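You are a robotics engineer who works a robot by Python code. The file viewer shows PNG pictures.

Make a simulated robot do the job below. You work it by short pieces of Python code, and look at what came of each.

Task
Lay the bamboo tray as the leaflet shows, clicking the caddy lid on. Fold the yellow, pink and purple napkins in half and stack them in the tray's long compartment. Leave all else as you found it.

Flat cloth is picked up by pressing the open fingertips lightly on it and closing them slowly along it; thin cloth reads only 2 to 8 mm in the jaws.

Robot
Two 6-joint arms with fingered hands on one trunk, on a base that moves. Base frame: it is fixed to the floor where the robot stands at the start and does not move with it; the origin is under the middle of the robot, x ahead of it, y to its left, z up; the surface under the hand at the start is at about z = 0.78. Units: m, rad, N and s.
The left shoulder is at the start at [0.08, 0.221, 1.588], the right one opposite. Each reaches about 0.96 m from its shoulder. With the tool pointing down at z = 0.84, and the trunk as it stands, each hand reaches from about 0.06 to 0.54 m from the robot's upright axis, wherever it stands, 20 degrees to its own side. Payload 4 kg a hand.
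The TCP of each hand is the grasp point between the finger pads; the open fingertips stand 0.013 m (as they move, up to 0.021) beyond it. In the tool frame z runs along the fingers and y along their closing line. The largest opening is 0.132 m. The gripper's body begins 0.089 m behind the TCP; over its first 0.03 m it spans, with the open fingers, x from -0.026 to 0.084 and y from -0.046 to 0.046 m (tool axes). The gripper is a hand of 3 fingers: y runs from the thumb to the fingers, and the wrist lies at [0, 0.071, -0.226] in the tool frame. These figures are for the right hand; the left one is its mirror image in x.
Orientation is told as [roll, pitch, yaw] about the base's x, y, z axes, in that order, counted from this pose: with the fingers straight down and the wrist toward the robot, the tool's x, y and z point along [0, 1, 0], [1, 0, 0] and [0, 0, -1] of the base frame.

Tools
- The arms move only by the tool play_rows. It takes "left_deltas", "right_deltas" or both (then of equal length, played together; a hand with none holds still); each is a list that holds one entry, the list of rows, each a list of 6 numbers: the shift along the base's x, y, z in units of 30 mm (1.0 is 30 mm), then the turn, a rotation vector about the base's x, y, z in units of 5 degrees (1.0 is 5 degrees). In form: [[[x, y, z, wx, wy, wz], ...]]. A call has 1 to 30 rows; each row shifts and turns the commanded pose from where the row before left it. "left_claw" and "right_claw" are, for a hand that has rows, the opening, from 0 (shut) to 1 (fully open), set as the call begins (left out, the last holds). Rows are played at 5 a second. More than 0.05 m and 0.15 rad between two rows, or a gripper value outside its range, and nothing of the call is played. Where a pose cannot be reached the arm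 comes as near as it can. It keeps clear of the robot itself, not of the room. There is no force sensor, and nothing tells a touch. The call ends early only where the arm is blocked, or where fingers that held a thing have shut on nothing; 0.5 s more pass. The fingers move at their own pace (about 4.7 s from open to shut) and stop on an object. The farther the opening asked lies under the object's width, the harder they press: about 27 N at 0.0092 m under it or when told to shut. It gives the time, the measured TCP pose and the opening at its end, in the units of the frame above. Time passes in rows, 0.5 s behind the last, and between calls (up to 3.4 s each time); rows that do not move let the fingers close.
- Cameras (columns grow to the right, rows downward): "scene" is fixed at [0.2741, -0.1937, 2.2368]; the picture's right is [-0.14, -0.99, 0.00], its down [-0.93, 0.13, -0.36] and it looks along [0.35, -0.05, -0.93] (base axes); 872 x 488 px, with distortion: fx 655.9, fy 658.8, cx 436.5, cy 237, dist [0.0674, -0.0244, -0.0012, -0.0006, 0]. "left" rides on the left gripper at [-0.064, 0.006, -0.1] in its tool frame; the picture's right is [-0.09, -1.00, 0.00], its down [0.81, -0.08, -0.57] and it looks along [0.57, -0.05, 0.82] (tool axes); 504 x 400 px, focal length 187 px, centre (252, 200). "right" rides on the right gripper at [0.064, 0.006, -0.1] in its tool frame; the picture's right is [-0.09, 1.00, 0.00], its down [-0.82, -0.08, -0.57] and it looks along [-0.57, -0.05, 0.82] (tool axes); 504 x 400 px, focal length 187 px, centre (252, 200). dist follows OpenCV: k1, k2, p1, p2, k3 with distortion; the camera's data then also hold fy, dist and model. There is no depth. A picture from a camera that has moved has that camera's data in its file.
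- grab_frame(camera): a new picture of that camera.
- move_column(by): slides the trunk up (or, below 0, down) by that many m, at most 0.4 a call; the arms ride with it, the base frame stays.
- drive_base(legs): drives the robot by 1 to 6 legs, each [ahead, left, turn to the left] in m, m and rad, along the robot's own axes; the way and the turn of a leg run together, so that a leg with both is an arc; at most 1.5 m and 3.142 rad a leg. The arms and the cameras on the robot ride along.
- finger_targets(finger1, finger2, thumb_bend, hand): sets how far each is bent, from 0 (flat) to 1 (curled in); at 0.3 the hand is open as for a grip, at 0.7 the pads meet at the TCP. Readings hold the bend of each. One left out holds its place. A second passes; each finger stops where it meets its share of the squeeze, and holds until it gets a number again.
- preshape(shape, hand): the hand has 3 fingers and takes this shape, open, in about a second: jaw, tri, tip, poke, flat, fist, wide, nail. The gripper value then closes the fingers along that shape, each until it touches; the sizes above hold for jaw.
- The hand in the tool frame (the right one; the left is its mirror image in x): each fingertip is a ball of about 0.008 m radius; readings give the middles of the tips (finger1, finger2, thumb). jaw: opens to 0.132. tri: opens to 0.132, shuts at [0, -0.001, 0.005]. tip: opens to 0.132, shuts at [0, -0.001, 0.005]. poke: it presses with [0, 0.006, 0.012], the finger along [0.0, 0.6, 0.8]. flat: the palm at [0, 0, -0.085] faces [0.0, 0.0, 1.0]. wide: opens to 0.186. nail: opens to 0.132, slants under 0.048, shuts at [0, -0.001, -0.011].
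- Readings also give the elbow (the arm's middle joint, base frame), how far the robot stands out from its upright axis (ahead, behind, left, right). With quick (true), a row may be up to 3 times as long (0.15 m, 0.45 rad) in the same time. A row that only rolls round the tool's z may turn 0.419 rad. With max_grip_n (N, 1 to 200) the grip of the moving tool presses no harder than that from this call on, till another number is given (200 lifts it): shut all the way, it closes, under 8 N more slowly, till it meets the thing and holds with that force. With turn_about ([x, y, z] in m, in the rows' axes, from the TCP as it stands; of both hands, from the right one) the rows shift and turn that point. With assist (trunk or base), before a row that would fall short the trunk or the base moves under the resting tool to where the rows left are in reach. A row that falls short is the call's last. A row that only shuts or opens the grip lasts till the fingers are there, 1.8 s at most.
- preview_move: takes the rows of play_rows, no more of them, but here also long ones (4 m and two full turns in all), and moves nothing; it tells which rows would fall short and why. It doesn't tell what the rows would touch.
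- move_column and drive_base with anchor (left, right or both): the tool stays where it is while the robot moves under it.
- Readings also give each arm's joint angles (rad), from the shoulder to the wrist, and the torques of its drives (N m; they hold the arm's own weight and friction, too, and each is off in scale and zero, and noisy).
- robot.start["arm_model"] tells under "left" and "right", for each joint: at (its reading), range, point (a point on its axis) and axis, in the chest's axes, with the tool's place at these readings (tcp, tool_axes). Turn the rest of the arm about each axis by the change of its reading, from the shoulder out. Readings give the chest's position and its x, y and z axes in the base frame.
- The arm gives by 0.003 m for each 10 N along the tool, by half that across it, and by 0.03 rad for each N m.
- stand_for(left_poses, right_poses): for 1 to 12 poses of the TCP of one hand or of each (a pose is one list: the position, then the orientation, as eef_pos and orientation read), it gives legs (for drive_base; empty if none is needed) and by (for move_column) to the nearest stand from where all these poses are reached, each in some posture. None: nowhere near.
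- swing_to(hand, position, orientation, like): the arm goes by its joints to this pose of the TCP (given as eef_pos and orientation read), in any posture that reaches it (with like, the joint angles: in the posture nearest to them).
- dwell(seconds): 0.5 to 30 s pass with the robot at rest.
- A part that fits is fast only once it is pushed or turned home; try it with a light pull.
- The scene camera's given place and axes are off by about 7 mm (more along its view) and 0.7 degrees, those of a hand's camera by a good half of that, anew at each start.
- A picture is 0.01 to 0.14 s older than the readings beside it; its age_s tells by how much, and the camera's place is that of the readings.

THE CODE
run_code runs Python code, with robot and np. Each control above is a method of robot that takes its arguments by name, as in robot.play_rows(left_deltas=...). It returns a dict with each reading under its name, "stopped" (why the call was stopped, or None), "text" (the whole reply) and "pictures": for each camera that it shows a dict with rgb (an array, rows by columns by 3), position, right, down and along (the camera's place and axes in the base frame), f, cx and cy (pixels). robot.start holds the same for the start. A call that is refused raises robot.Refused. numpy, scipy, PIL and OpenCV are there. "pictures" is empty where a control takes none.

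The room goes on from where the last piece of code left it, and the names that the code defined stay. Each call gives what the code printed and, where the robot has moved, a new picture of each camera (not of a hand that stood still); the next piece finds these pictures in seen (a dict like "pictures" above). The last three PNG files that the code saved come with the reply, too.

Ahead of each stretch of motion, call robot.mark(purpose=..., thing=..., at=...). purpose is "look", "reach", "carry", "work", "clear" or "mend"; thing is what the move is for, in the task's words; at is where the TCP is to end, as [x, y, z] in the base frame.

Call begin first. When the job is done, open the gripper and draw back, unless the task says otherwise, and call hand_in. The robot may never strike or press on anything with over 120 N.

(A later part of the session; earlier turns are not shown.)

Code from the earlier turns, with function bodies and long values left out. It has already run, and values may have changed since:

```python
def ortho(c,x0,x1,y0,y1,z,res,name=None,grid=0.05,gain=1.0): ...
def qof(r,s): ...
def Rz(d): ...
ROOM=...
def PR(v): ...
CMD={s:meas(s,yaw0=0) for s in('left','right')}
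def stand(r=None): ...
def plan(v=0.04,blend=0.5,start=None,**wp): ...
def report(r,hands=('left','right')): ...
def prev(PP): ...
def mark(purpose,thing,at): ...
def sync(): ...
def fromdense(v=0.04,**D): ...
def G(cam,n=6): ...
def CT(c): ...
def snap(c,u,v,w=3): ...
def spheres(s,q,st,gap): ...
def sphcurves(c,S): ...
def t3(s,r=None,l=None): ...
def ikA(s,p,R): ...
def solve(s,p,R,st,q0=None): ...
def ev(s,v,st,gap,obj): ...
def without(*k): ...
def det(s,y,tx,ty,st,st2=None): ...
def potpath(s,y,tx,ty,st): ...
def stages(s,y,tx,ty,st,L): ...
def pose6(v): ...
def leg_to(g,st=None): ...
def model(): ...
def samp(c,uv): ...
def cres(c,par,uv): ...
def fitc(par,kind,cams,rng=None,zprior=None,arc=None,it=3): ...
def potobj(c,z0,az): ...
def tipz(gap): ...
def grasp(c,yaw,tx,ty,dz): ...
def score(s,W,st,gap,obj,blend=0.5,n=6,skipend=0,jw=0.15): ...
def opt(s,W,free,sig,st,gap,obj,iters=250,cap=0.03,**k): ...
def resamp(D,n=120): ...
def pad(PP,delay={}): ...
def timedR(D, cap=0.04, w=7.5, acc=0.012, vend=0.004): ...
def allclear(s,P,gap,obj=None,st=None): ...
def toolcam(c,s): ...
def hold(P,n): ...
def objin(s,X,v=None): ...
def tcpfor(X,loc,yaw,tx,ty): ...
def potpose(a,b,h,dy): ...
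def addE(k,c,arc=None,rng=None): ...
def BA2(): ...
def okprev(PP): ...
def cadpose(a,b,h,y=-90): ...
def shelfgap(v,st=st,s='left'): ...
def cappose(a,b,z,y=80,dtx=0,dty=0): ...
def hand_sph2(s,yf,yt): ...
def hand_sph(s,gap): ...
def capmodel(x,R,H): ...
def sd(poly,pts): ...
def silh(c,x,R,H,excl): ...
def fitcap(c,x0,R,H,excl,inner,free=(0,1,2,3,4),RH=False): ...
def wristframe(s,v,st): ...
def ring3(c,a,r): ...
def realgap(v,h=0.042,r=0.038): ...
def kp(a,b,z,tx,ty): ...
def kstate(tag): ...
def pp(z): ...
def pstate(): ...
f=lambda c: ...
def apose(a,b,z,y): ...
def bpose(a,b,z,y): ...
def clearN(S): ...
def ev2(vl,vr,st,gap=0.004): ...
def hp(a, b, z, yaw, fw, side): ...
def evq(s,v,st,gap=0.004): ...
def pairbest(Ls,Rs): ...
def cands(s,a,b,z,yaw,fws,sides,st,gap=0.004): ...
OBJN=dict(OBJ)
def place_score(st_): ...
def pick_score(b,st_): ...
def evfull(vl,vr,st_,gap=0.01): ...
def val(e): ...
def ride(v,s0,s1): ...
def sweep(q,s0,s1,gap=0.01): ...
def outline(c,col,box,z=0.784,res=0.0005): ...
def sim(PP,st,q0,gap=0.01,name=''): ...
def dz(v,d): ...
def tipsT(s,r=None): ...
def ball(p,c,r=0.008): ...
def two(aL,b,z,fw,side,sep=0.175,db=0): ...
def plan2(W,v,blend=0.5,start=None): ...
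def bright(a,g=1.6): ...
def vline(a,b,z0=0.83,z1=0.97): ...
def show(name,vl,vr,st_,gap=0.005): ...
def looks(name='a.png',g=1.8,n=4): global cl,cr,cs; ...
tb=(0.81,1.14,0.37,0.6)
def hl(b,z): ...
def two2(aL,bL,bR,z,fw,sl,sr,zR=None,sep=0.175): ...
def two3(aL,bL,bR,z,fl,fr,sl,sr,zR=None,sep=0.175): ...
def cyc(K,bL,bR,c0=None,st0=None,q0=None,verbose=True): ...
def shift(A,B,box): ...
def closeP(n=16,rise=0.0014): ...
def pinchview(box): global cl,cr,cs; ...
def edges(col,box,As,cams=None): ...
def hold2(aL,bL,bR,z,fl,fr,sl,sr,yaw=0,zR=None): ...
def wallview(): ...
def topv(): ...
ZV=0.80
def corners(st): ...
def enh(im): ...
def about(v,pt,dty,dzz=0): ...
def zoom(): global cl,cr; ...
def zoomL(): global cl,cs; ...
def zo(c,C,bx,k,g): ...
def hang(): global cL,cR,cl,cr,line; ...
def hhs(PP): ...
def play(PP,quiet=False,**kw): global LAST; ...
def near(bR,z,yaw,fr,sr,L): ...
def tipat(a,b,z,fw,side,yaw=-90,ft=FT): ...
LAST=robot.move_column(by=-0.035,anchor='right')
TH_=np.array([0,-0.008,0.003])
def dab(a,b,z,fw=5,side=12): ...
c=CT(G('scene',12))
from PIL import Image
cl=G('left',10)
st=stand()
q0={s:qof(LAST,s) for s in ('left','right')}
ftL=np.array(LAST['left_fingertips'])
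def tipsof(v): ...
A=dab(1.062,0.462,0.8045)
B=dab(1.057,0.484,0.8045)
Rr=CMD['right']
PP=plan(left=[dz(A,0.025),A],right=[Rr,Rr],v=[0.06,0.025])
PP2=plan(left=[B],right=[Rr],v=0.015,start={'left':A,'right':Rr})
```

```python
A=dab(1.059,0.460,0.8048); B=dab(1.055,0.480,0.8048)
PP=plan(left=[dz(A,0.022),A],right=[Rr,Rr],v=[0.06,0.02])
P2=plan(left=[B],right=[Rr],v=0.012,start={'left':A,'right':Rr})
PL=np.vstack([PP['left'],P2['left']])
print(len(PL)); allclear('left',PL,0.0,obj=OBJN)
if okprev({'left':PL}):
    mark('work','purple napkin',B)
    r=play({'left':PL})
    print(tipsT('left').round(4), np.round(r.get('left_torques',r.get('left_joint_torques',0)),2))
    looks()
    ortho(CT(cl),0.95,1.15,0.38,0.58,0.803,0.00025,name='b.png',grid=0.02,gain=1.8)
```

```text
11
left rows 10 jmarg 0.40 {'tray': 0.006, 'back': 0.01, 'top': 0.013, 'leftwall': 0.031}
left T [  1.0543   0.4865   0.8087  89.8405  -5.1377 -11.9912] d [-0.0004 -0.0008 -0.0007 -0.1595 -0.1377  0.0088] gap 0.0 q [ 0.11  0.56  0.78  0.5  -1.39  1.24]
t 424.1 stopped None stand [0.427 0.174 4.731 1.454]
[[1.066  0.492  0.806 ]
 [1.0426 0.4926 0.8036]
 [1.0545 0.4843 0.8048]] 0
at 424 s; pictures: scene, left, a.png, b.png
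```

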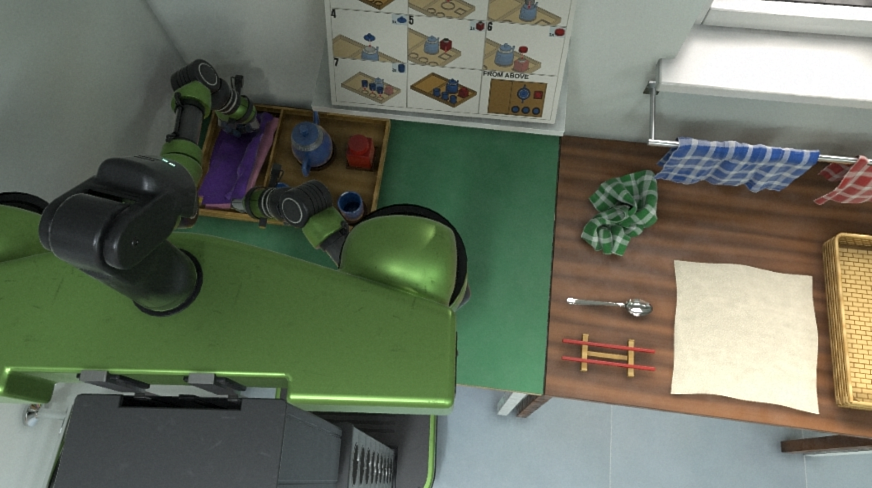

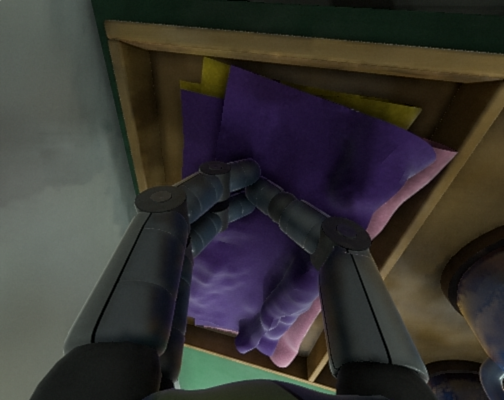

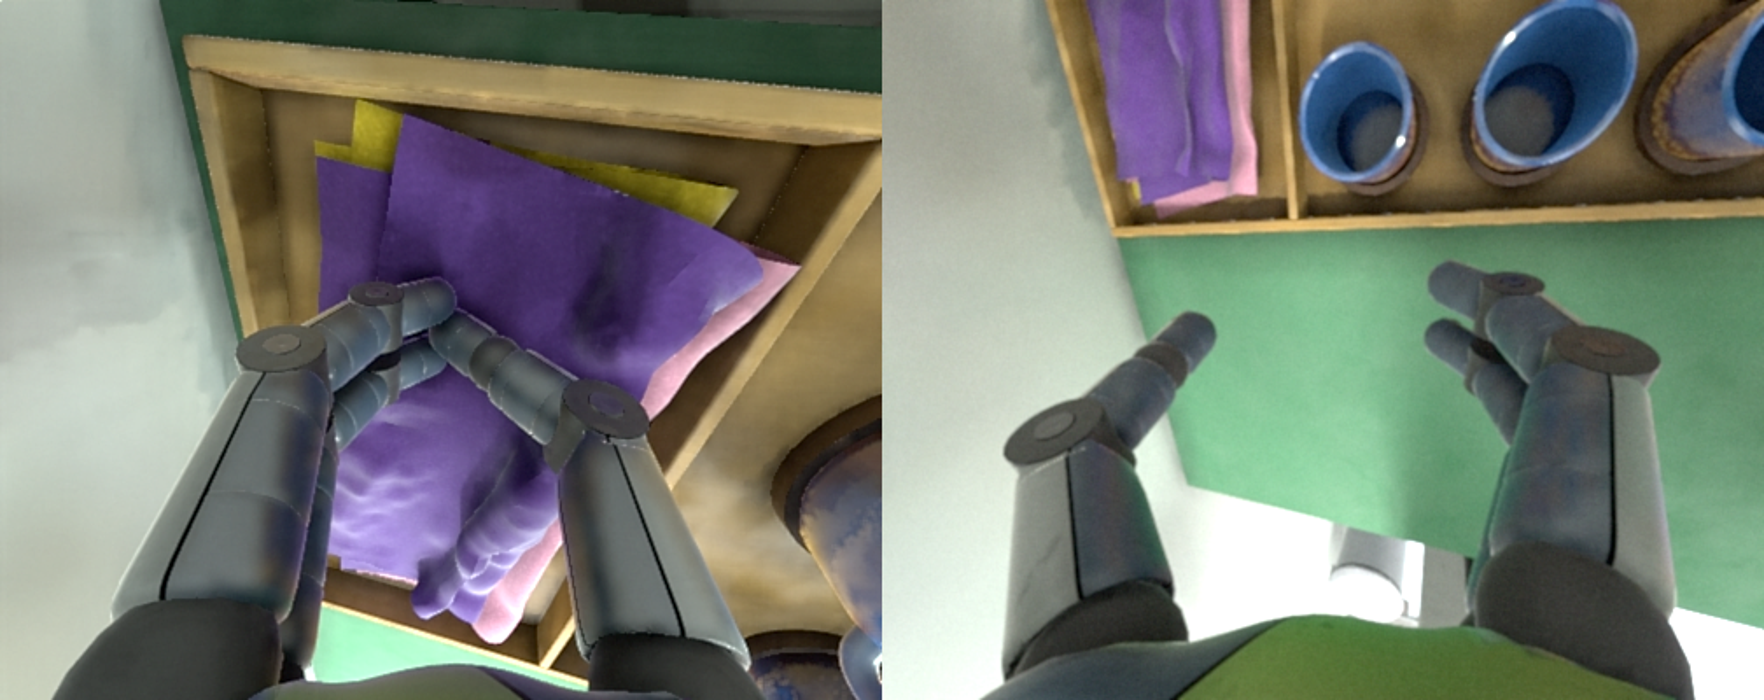

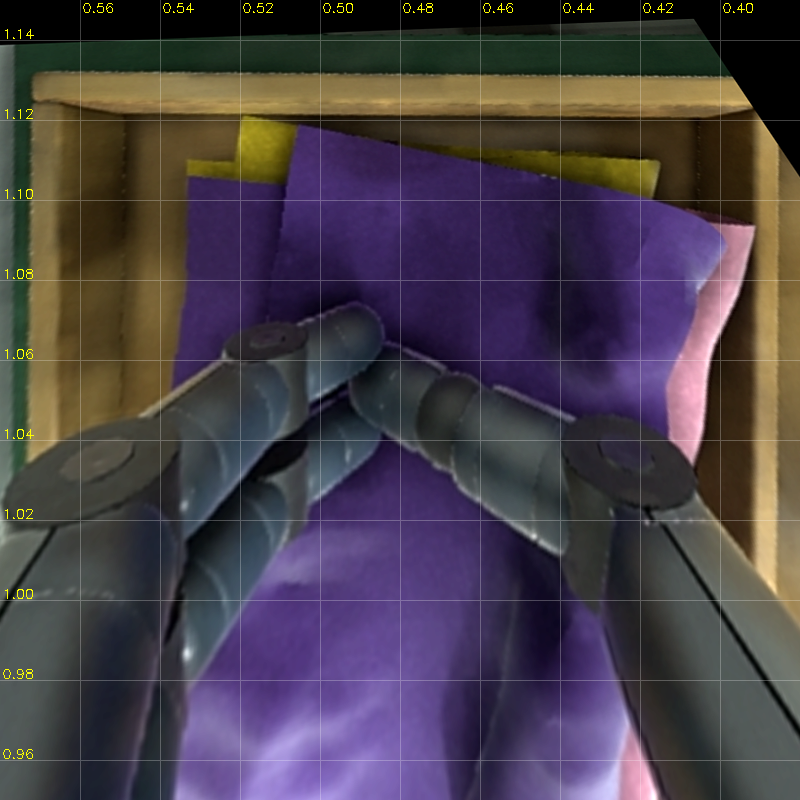

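```python
c0=CMD['left'].copy()
A2=dz(c0,-0.002); B2=A2.copy(); B2[0]-=0.002; B2[1]+=0.014
PL=np.array([c0,A2]+[A2+(B2-A2)*t for t in np.linspace(0,1,6)[1:]])
allclear('left',PL,0.0,obj=OBJN)
if okprev({'left':PL}):
    mark('work','purple napkin',B2)
    r=play({'left':PL})
    print(tipsT('left').round(4))
    looks()
    ortho(CT(cl),0.95,1.15,0.38,0.58,0.803,0.00025,name='b.png',grid=0.02,gain=1.8)
```

```text
left rows 6 jmarg 0.62 {'tray': 0.004, 'top': 0.011, 'back': 0.014, 'leftwall': 0.018}
left T [  1.0525   0.5006   0.8071  89.8405  -5.1377 -11.9912] d [-0.0001 -0.0006 -0.0003 -0.1595 -0.1377  0.0088] gap 0.0 q [ 0.13  0.57  0.76  0.5  -1.39  1.21]
t 425.8 stopped None stand [0.427 0.174 4.731 1.454]
[[1.0643 0.5061 0.8044]
 [1.0413 0.5061 0.804 ]
 [1.0521 0.5008 0.8059]]
at 432 s; pictures: scene, left, a.png, b.png
```

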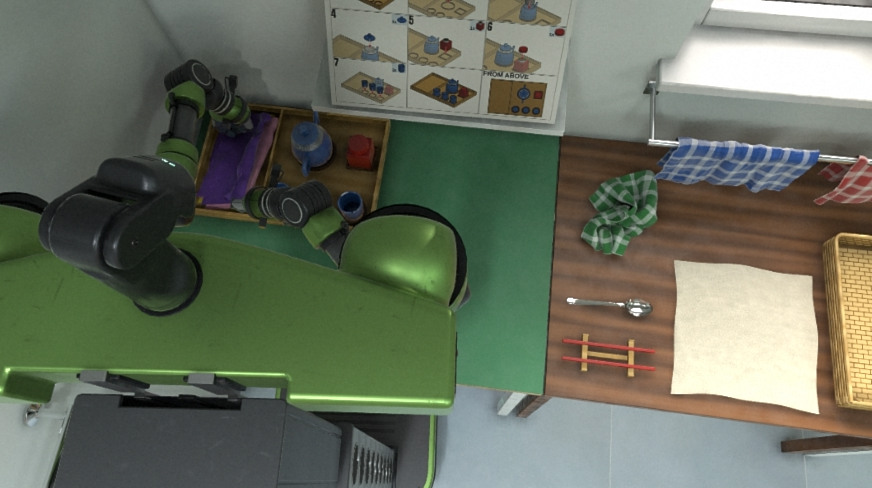

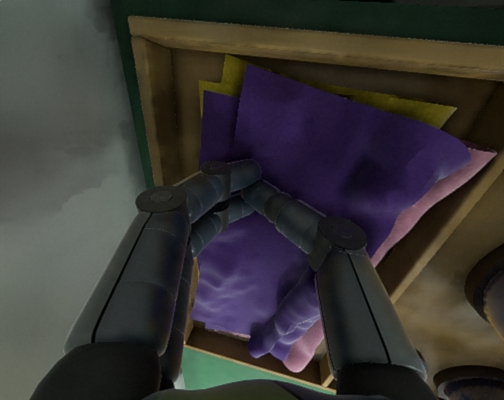

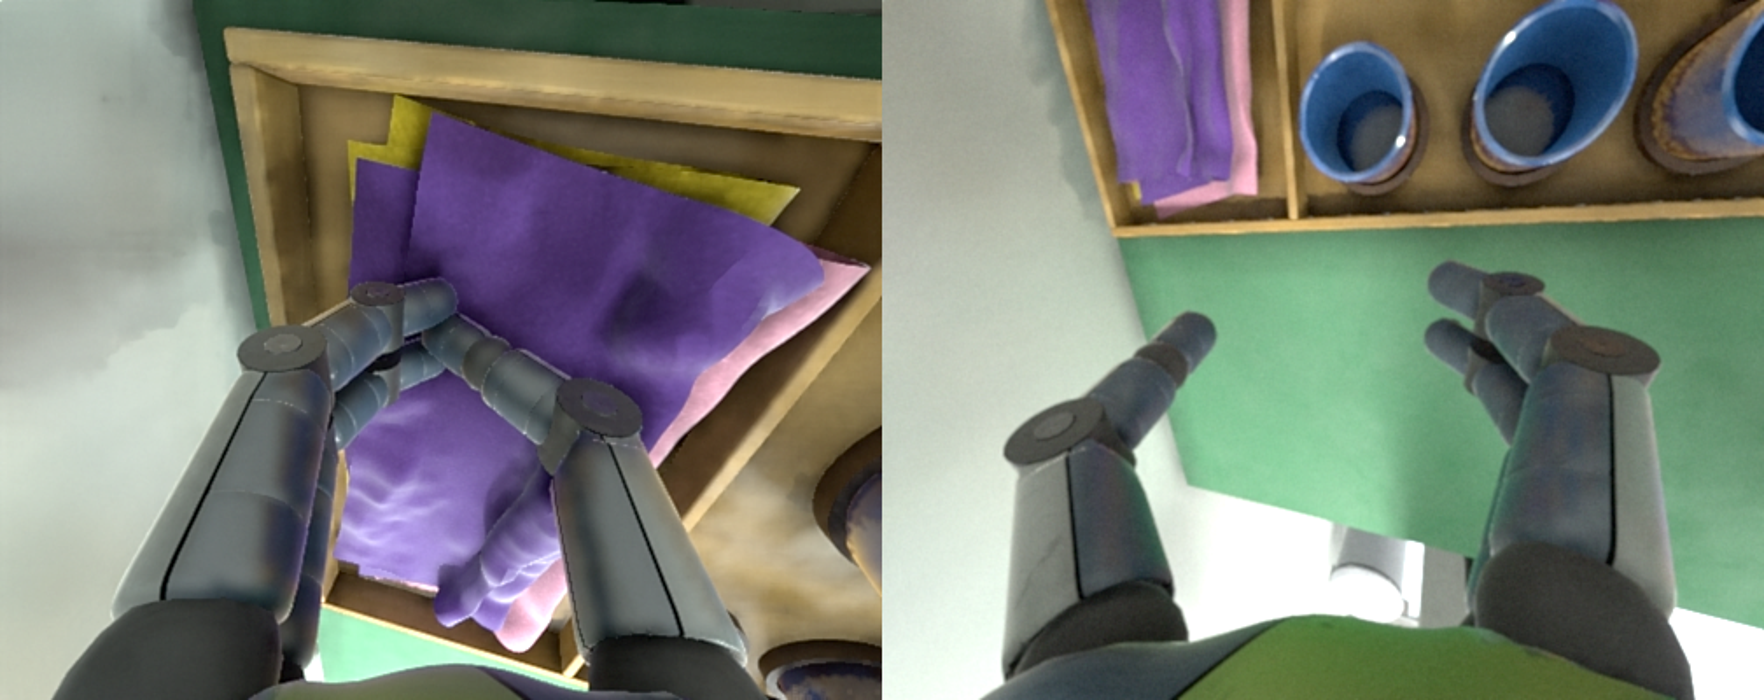

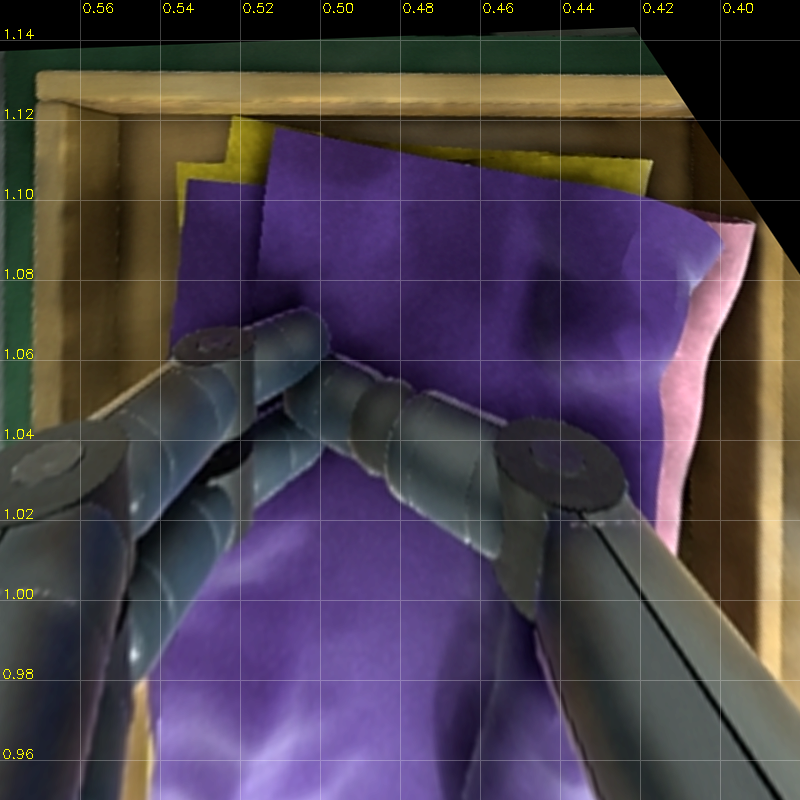

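```python
st=stand(); q0={s:qof(LAST,s) for s in ('left','right')}
c0=CMD['left'].copy(); Rr=CMD['right'].copy()
U1=dz(c0,0.03); U1[1]-=0.003
U2=hp(1.03,0.45,0.90,90,10,14)
U3=hp(1.00,0.435,0.95,90,12,14)
R3=Rr.copy(); R3[2]=0.95; R3[0]=0.78; R3[1]=0.32
PPa=plan(left=[U1,U2],right=[Rr,Rr],v=[0.03,0.05])
q1=sim(PPa,st,q0,0.0); print(hhs(PPa)); allclear('left',PPa['left'],0.0,obj=OBJN)
PPb=plan(left=[U3],right=[R3],v=0.03,start={'left':U2,'right':Rr})
q0s=q0; q0=q1
q2=sim(PPb,st,q1,0.08); print(hhs(PPb)); allclear('left',PPb['left'],0.08,obj=OBJN); allclear('right',PPb['right'],0.08,obj=OBJN)
q0=q0s
for g in [(0.21,0.13,3,st[3]),(0.21,0.156,4.73,st[3]),(0.18,0.14,3,st[3])]:
    print(g,sweep(q2,st,g,0.08),np.round(leg_to(g,st),3))
print(ROOM)
```

```text
rows 6 l clr 0.016 back@1 jm 0.38 err 0.0001 dq 0.18 | r clr 0.081 r1@0 jm 0.65 err 0.0000 dq 0.00 hh 0.057@4
[0.068 0.066 0.063 0.057 0.057 0.059 0.06 ]
left rows 6 jmarg 0.38 {'tray': 0.004, 'top': 0.011, 'back': 0.016, 'leftwall': 0.018}
 rows 4 l clr 0.049 back@0 jm 0.26 err 0.0002 dq 0.09 | r clr 0.073 r2@0 jm 0.53 err 0.0001 dq 0.04 hh 0.060@0
[0.06  0.061 0.064 0.067 0.068]
left rows 4 jmarg 0.26 {'back': 0.049, 'lid': 0.05}
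right rows 4 jmarg 0.53 {}
(0.21, 0.13, 3, np.float64(1.4542999999999997)) (np.float64(0.0642621257491019), 'lid', 'left', np.float64(0.0)) [-0.22 -0.03 -0.03]
(0.21, 0.156, 4.73, np.float64(1.4542999999999997)) (np.float64(0.03936550413008269), 'rail', 'left', np.float64(1.0)) [-0.218 -0.001 -0.   ]
(0.18, 0.14, 3, np.float64(1.4542999999999997)) (np.float64(0.057345658411426415), 'rail', 'left', np.float64(1.0)) [-0.249 -0.018 -0.03 ]
{'back': ([1.148, -2, 0], [2, 2, 3]), 'leftwall': ([-2, 0.598, 0], [2, 2, 3]), 'shelf': ([0.938, -0.265, 1.138], [1.2, 0.221, 2]), 'rail': ([-0.3, 0.525, 1.04], [0.37, 0.6, 1.11]), 'towel': ([0.93, -1.5, 0.85], [1.2, -0.43, 1.2]), 'brL': ([1.068, 0.17, 1.085], [1.2, 0.192, 1.14]), 'brR': ([1.068, -0.237, 1.085], [1.2, -0.21, 1.14])}
at 432 s; pictures: none, as the robot has not moved
```

```python
if okprev({'left':PPa['left']}):
    mark('clear','purple napkin',U3)
    r=play({'left':PPa['left']},quiet=True)
    if not r['stopped']:
        r=play(PPb,left_claw=0.6)
    looks()
    ortho(CT(cl),0.81,1.15,0.37,0.59,0.803,0.0004,name='b.png',grid=0.05,gain=1.8)
```

```text
left T [  1.       0.4348   0.9496  89.9134 -12.2502 -13.8011] d [ 0.     -0.0002 -0.0004 -0.0866 -0.2502  0.1989] gap 0.0788 q [ 0.02  0.26  1.66  0.48 -1.74  1.52]
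right T [  0.7797   0.3198   0.9497 -89.6584  12.1988  17.8443] d [-0.0003 -0.0002 -0.0003  0.3416  0.1988 -0.1557] gap 0.08 q [-0.73 -0.19  2.04  0.61 -1.01  2.2 ]
t 437.9 stopped None stand [0.427 0.174 4.731 1.454]
at 438 s; pictures: scene, right, left, a.png, b.png
```

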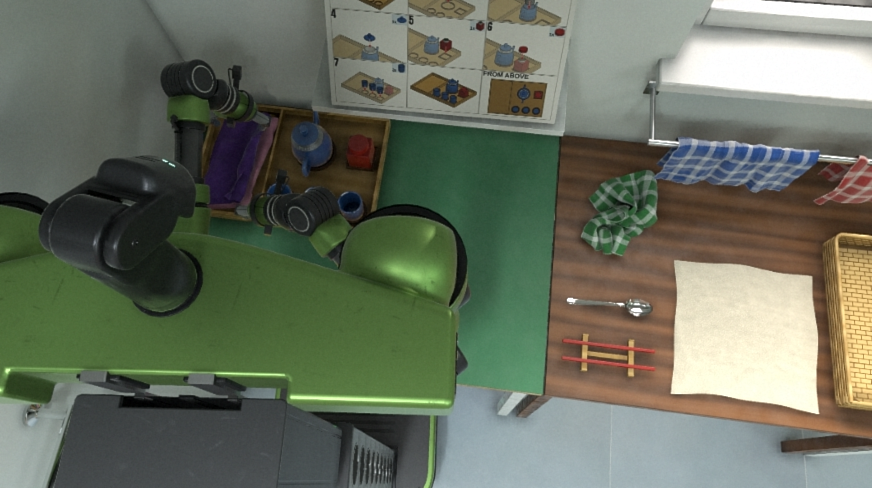

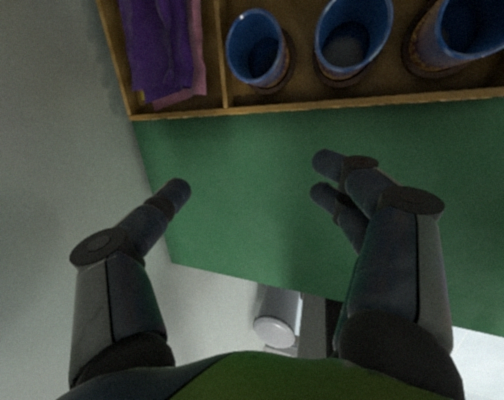

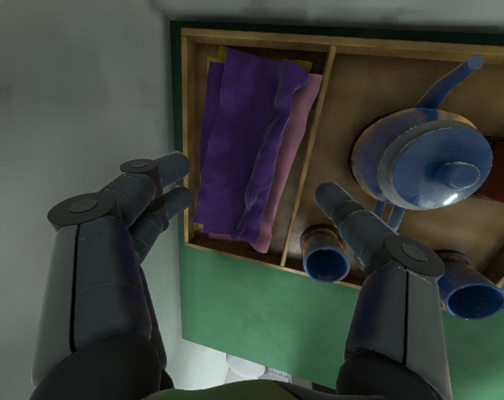

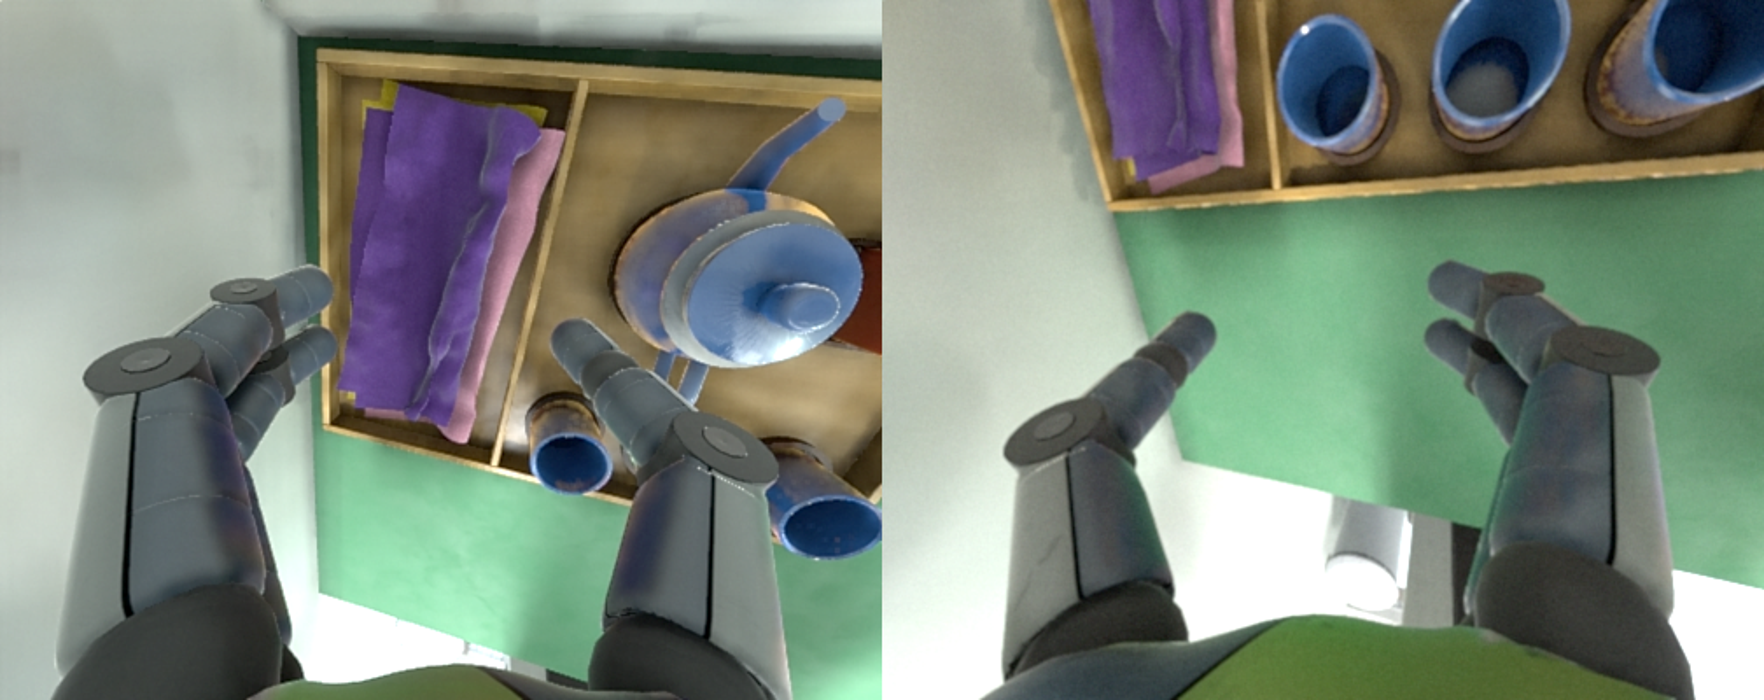

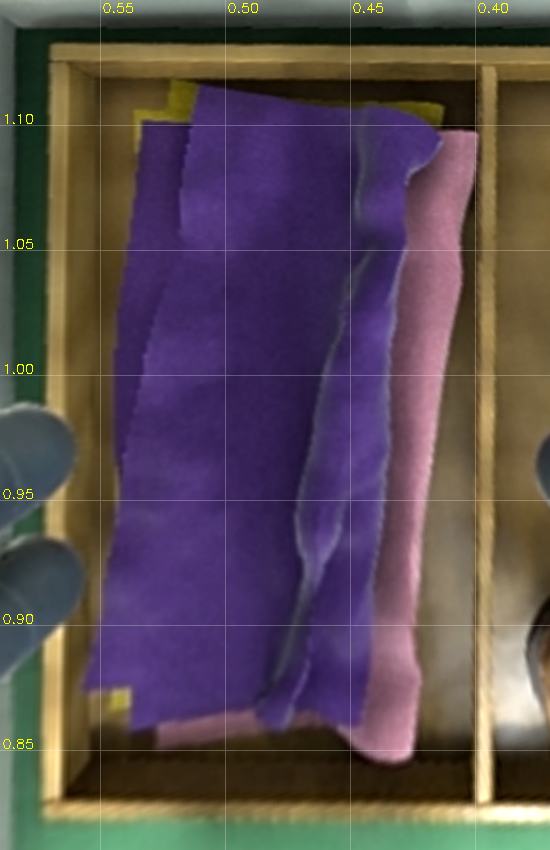

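```python
cl=G('left',14); cr=G('right',14); cs=G('scene',14)
L=CT(cl); Rc=CT(cr); Sc=CT(cs)
print(L['position'],Rc['position'],Sc['position'])
ims=[ortho(c,0.83,1.13,0.39,0.57,0.803,0.0003,grid=0.02,gain=g) for c,g in ((L,2.4),(Rc,2.4),(Sc,3.0))]
Image.fromarray(np.hstack(ims)).save('b.png')
Image.fromarray(bright(cr['rgb'],2.2)[0:130,100:240]).resize((1120,1040),Image.BICUBIC).save('a.png')
Image.fromarray(bright(cl['rgb'],2.2)[140:270,180:310]).resize((1040,1040),Image.BICUBIC).save('c.png')
```

```text
[1.0405 0.4164 1.0566] [0.8193 0.2805 1.0543] [ 0.3106 -0.1107  2.2455]
at 438 s; pictures: b.png, a.png, c.png
```

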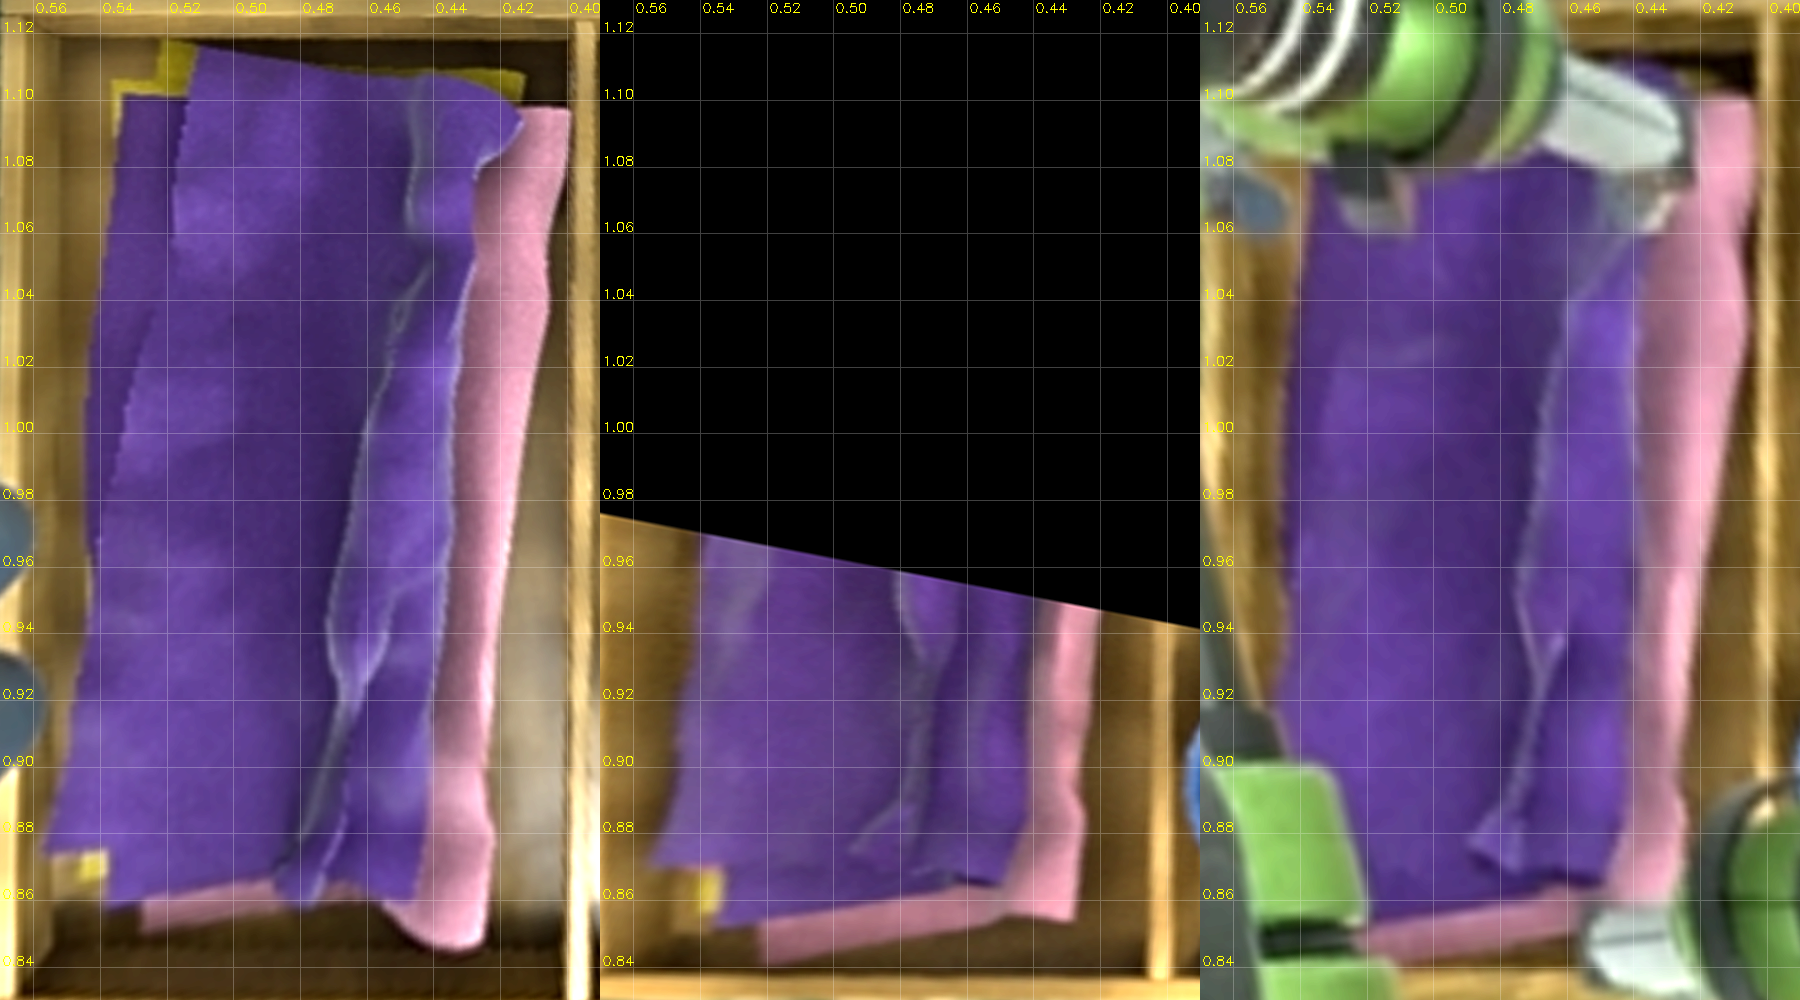

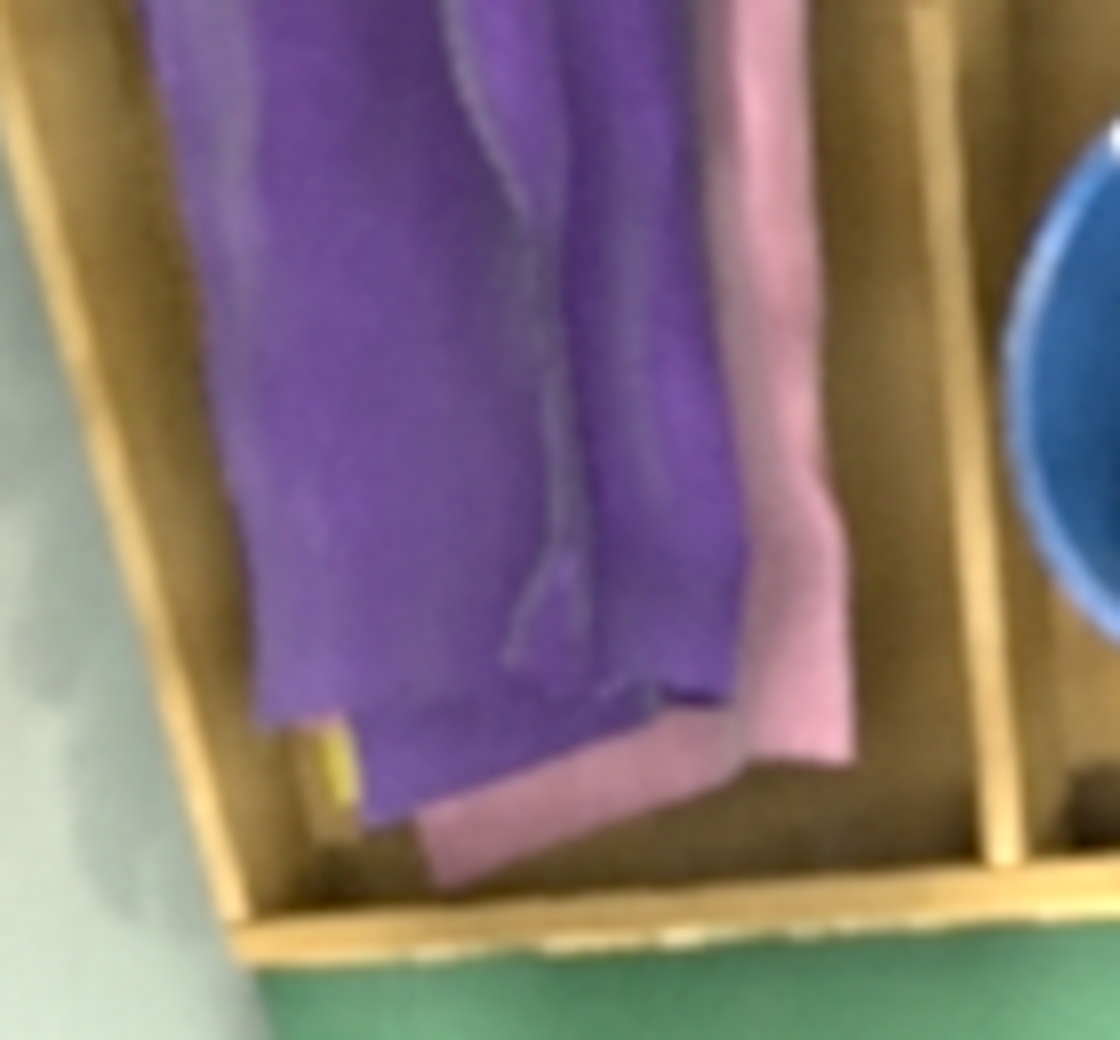

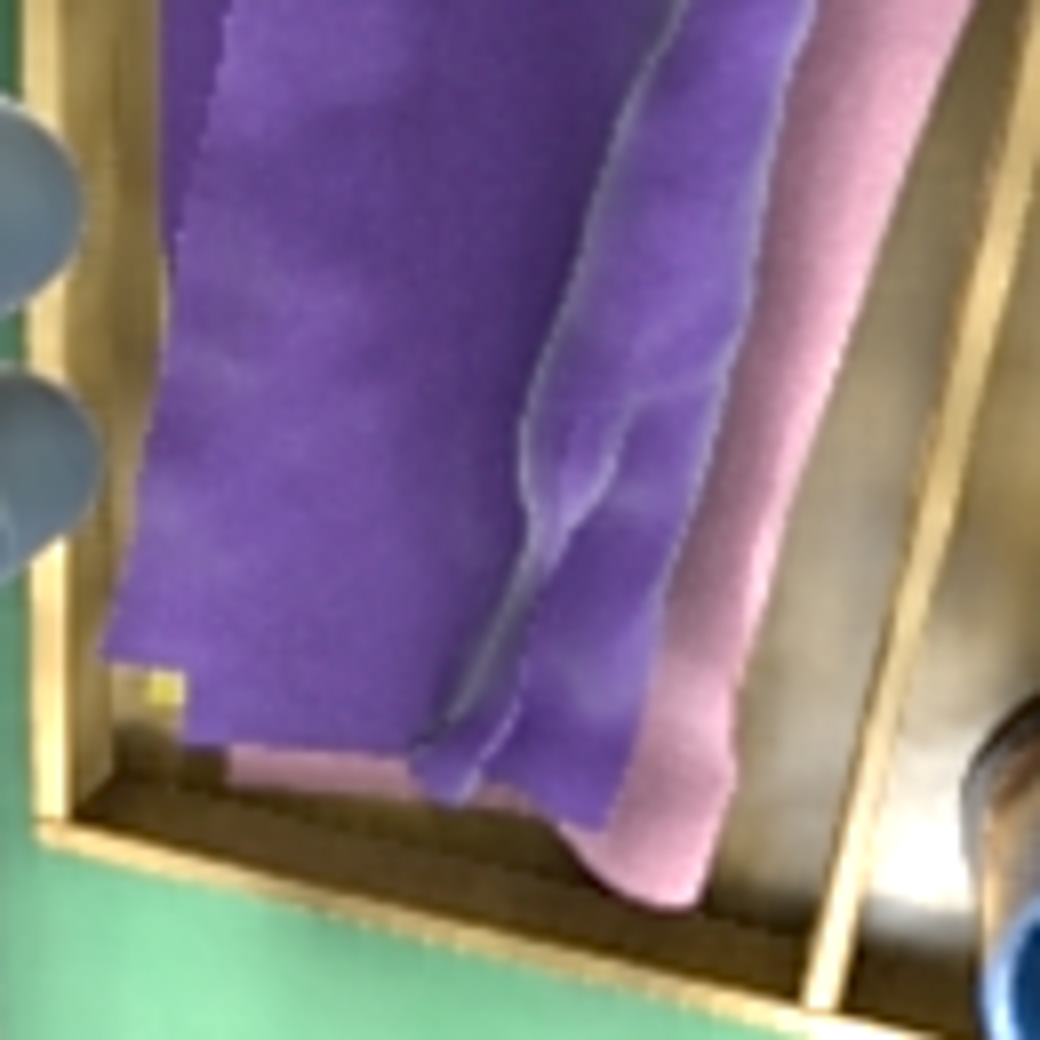

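```python
st=stand(); q={s:qof(LAST,s) for s in ('left','right')}
g=(0.19,0.125,3,st[3])
print(sweep(q,st,g,0.08))
lg=leg_to(g,st); print(lg)
p=CMD['left'][:3].copy(); d=Rz(g[2]-st[2])@np.r_[p[:2]-np.array(st[:2]),0]; endp=[g[0]+d[0],g[1]+d[1],p[2]]
mark('clear','bamboo tray',endp)
r=robot.drive_base(legs=[lg]); LAST=r; sync(); report(r); print(r['text'][:300])
cs=G('scene',14); Sc=CT(cs)
Image.fromarray(bright(cs['rgb'],1.5)).resize((1744,976),Image.LANCZOS).save('a.png')
ortho(Sc,0.78,1.16,0.05,0.60,0.80,0.0004,name='b.png',gain=2.0)
cl=G('left',8); cr=G('right',8)
Image.fromarray(bright(np.hstack([cl['rgb'],cr['rgb']]),1.8)).resize((1764,700),Image.BICUBIC).save('c.png')
```

```text
(np.float64(0.06279327452739042), 'lid', 'left', np.float64(0.0))
[-0.23945384230027128, -0.033107001861367905, -0.030203522483336537]
left T [  0.7715   0.3667   0.9496  88.1945 -12.2502 -13.8011] d [0. 0. 0. 0. 0. 0.] gap 0.0788 q [ 0.02  0.26  1.66  0.48 -1.75  1.52]
right T [  0.5482   0.2586   0.9495 -91.3593  12.0879  17.8417] d [0. 0. 0. 0. 0. 0.] gap 0.08 q [-0.73 -0.19  2.04  0.61 -1.01  2.2 ]
t 440.3 stopped None stand [0.191 0.123 3.126 1.454]
time_s: 440.3
left_eef_pos: [0.8393, 0.1589, 0.9496]
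left_orientation: [-0.218, -0.239, 1.309]
left_finger_gap: 0.0788
left_shape: jaw
left_bend: [0.46, 0.46, 0.46]
left_fingertips: [[-0.0116, 0.0469, 0.0052], [0.0124, 0.0483, 0.005], [-0.0003, -0.0496, 0.0038]]
left_joint angles: [0.017, 0.257, 0.0
at 440 s; pictures: scene, right, left, a.png, b.png, c.png
```

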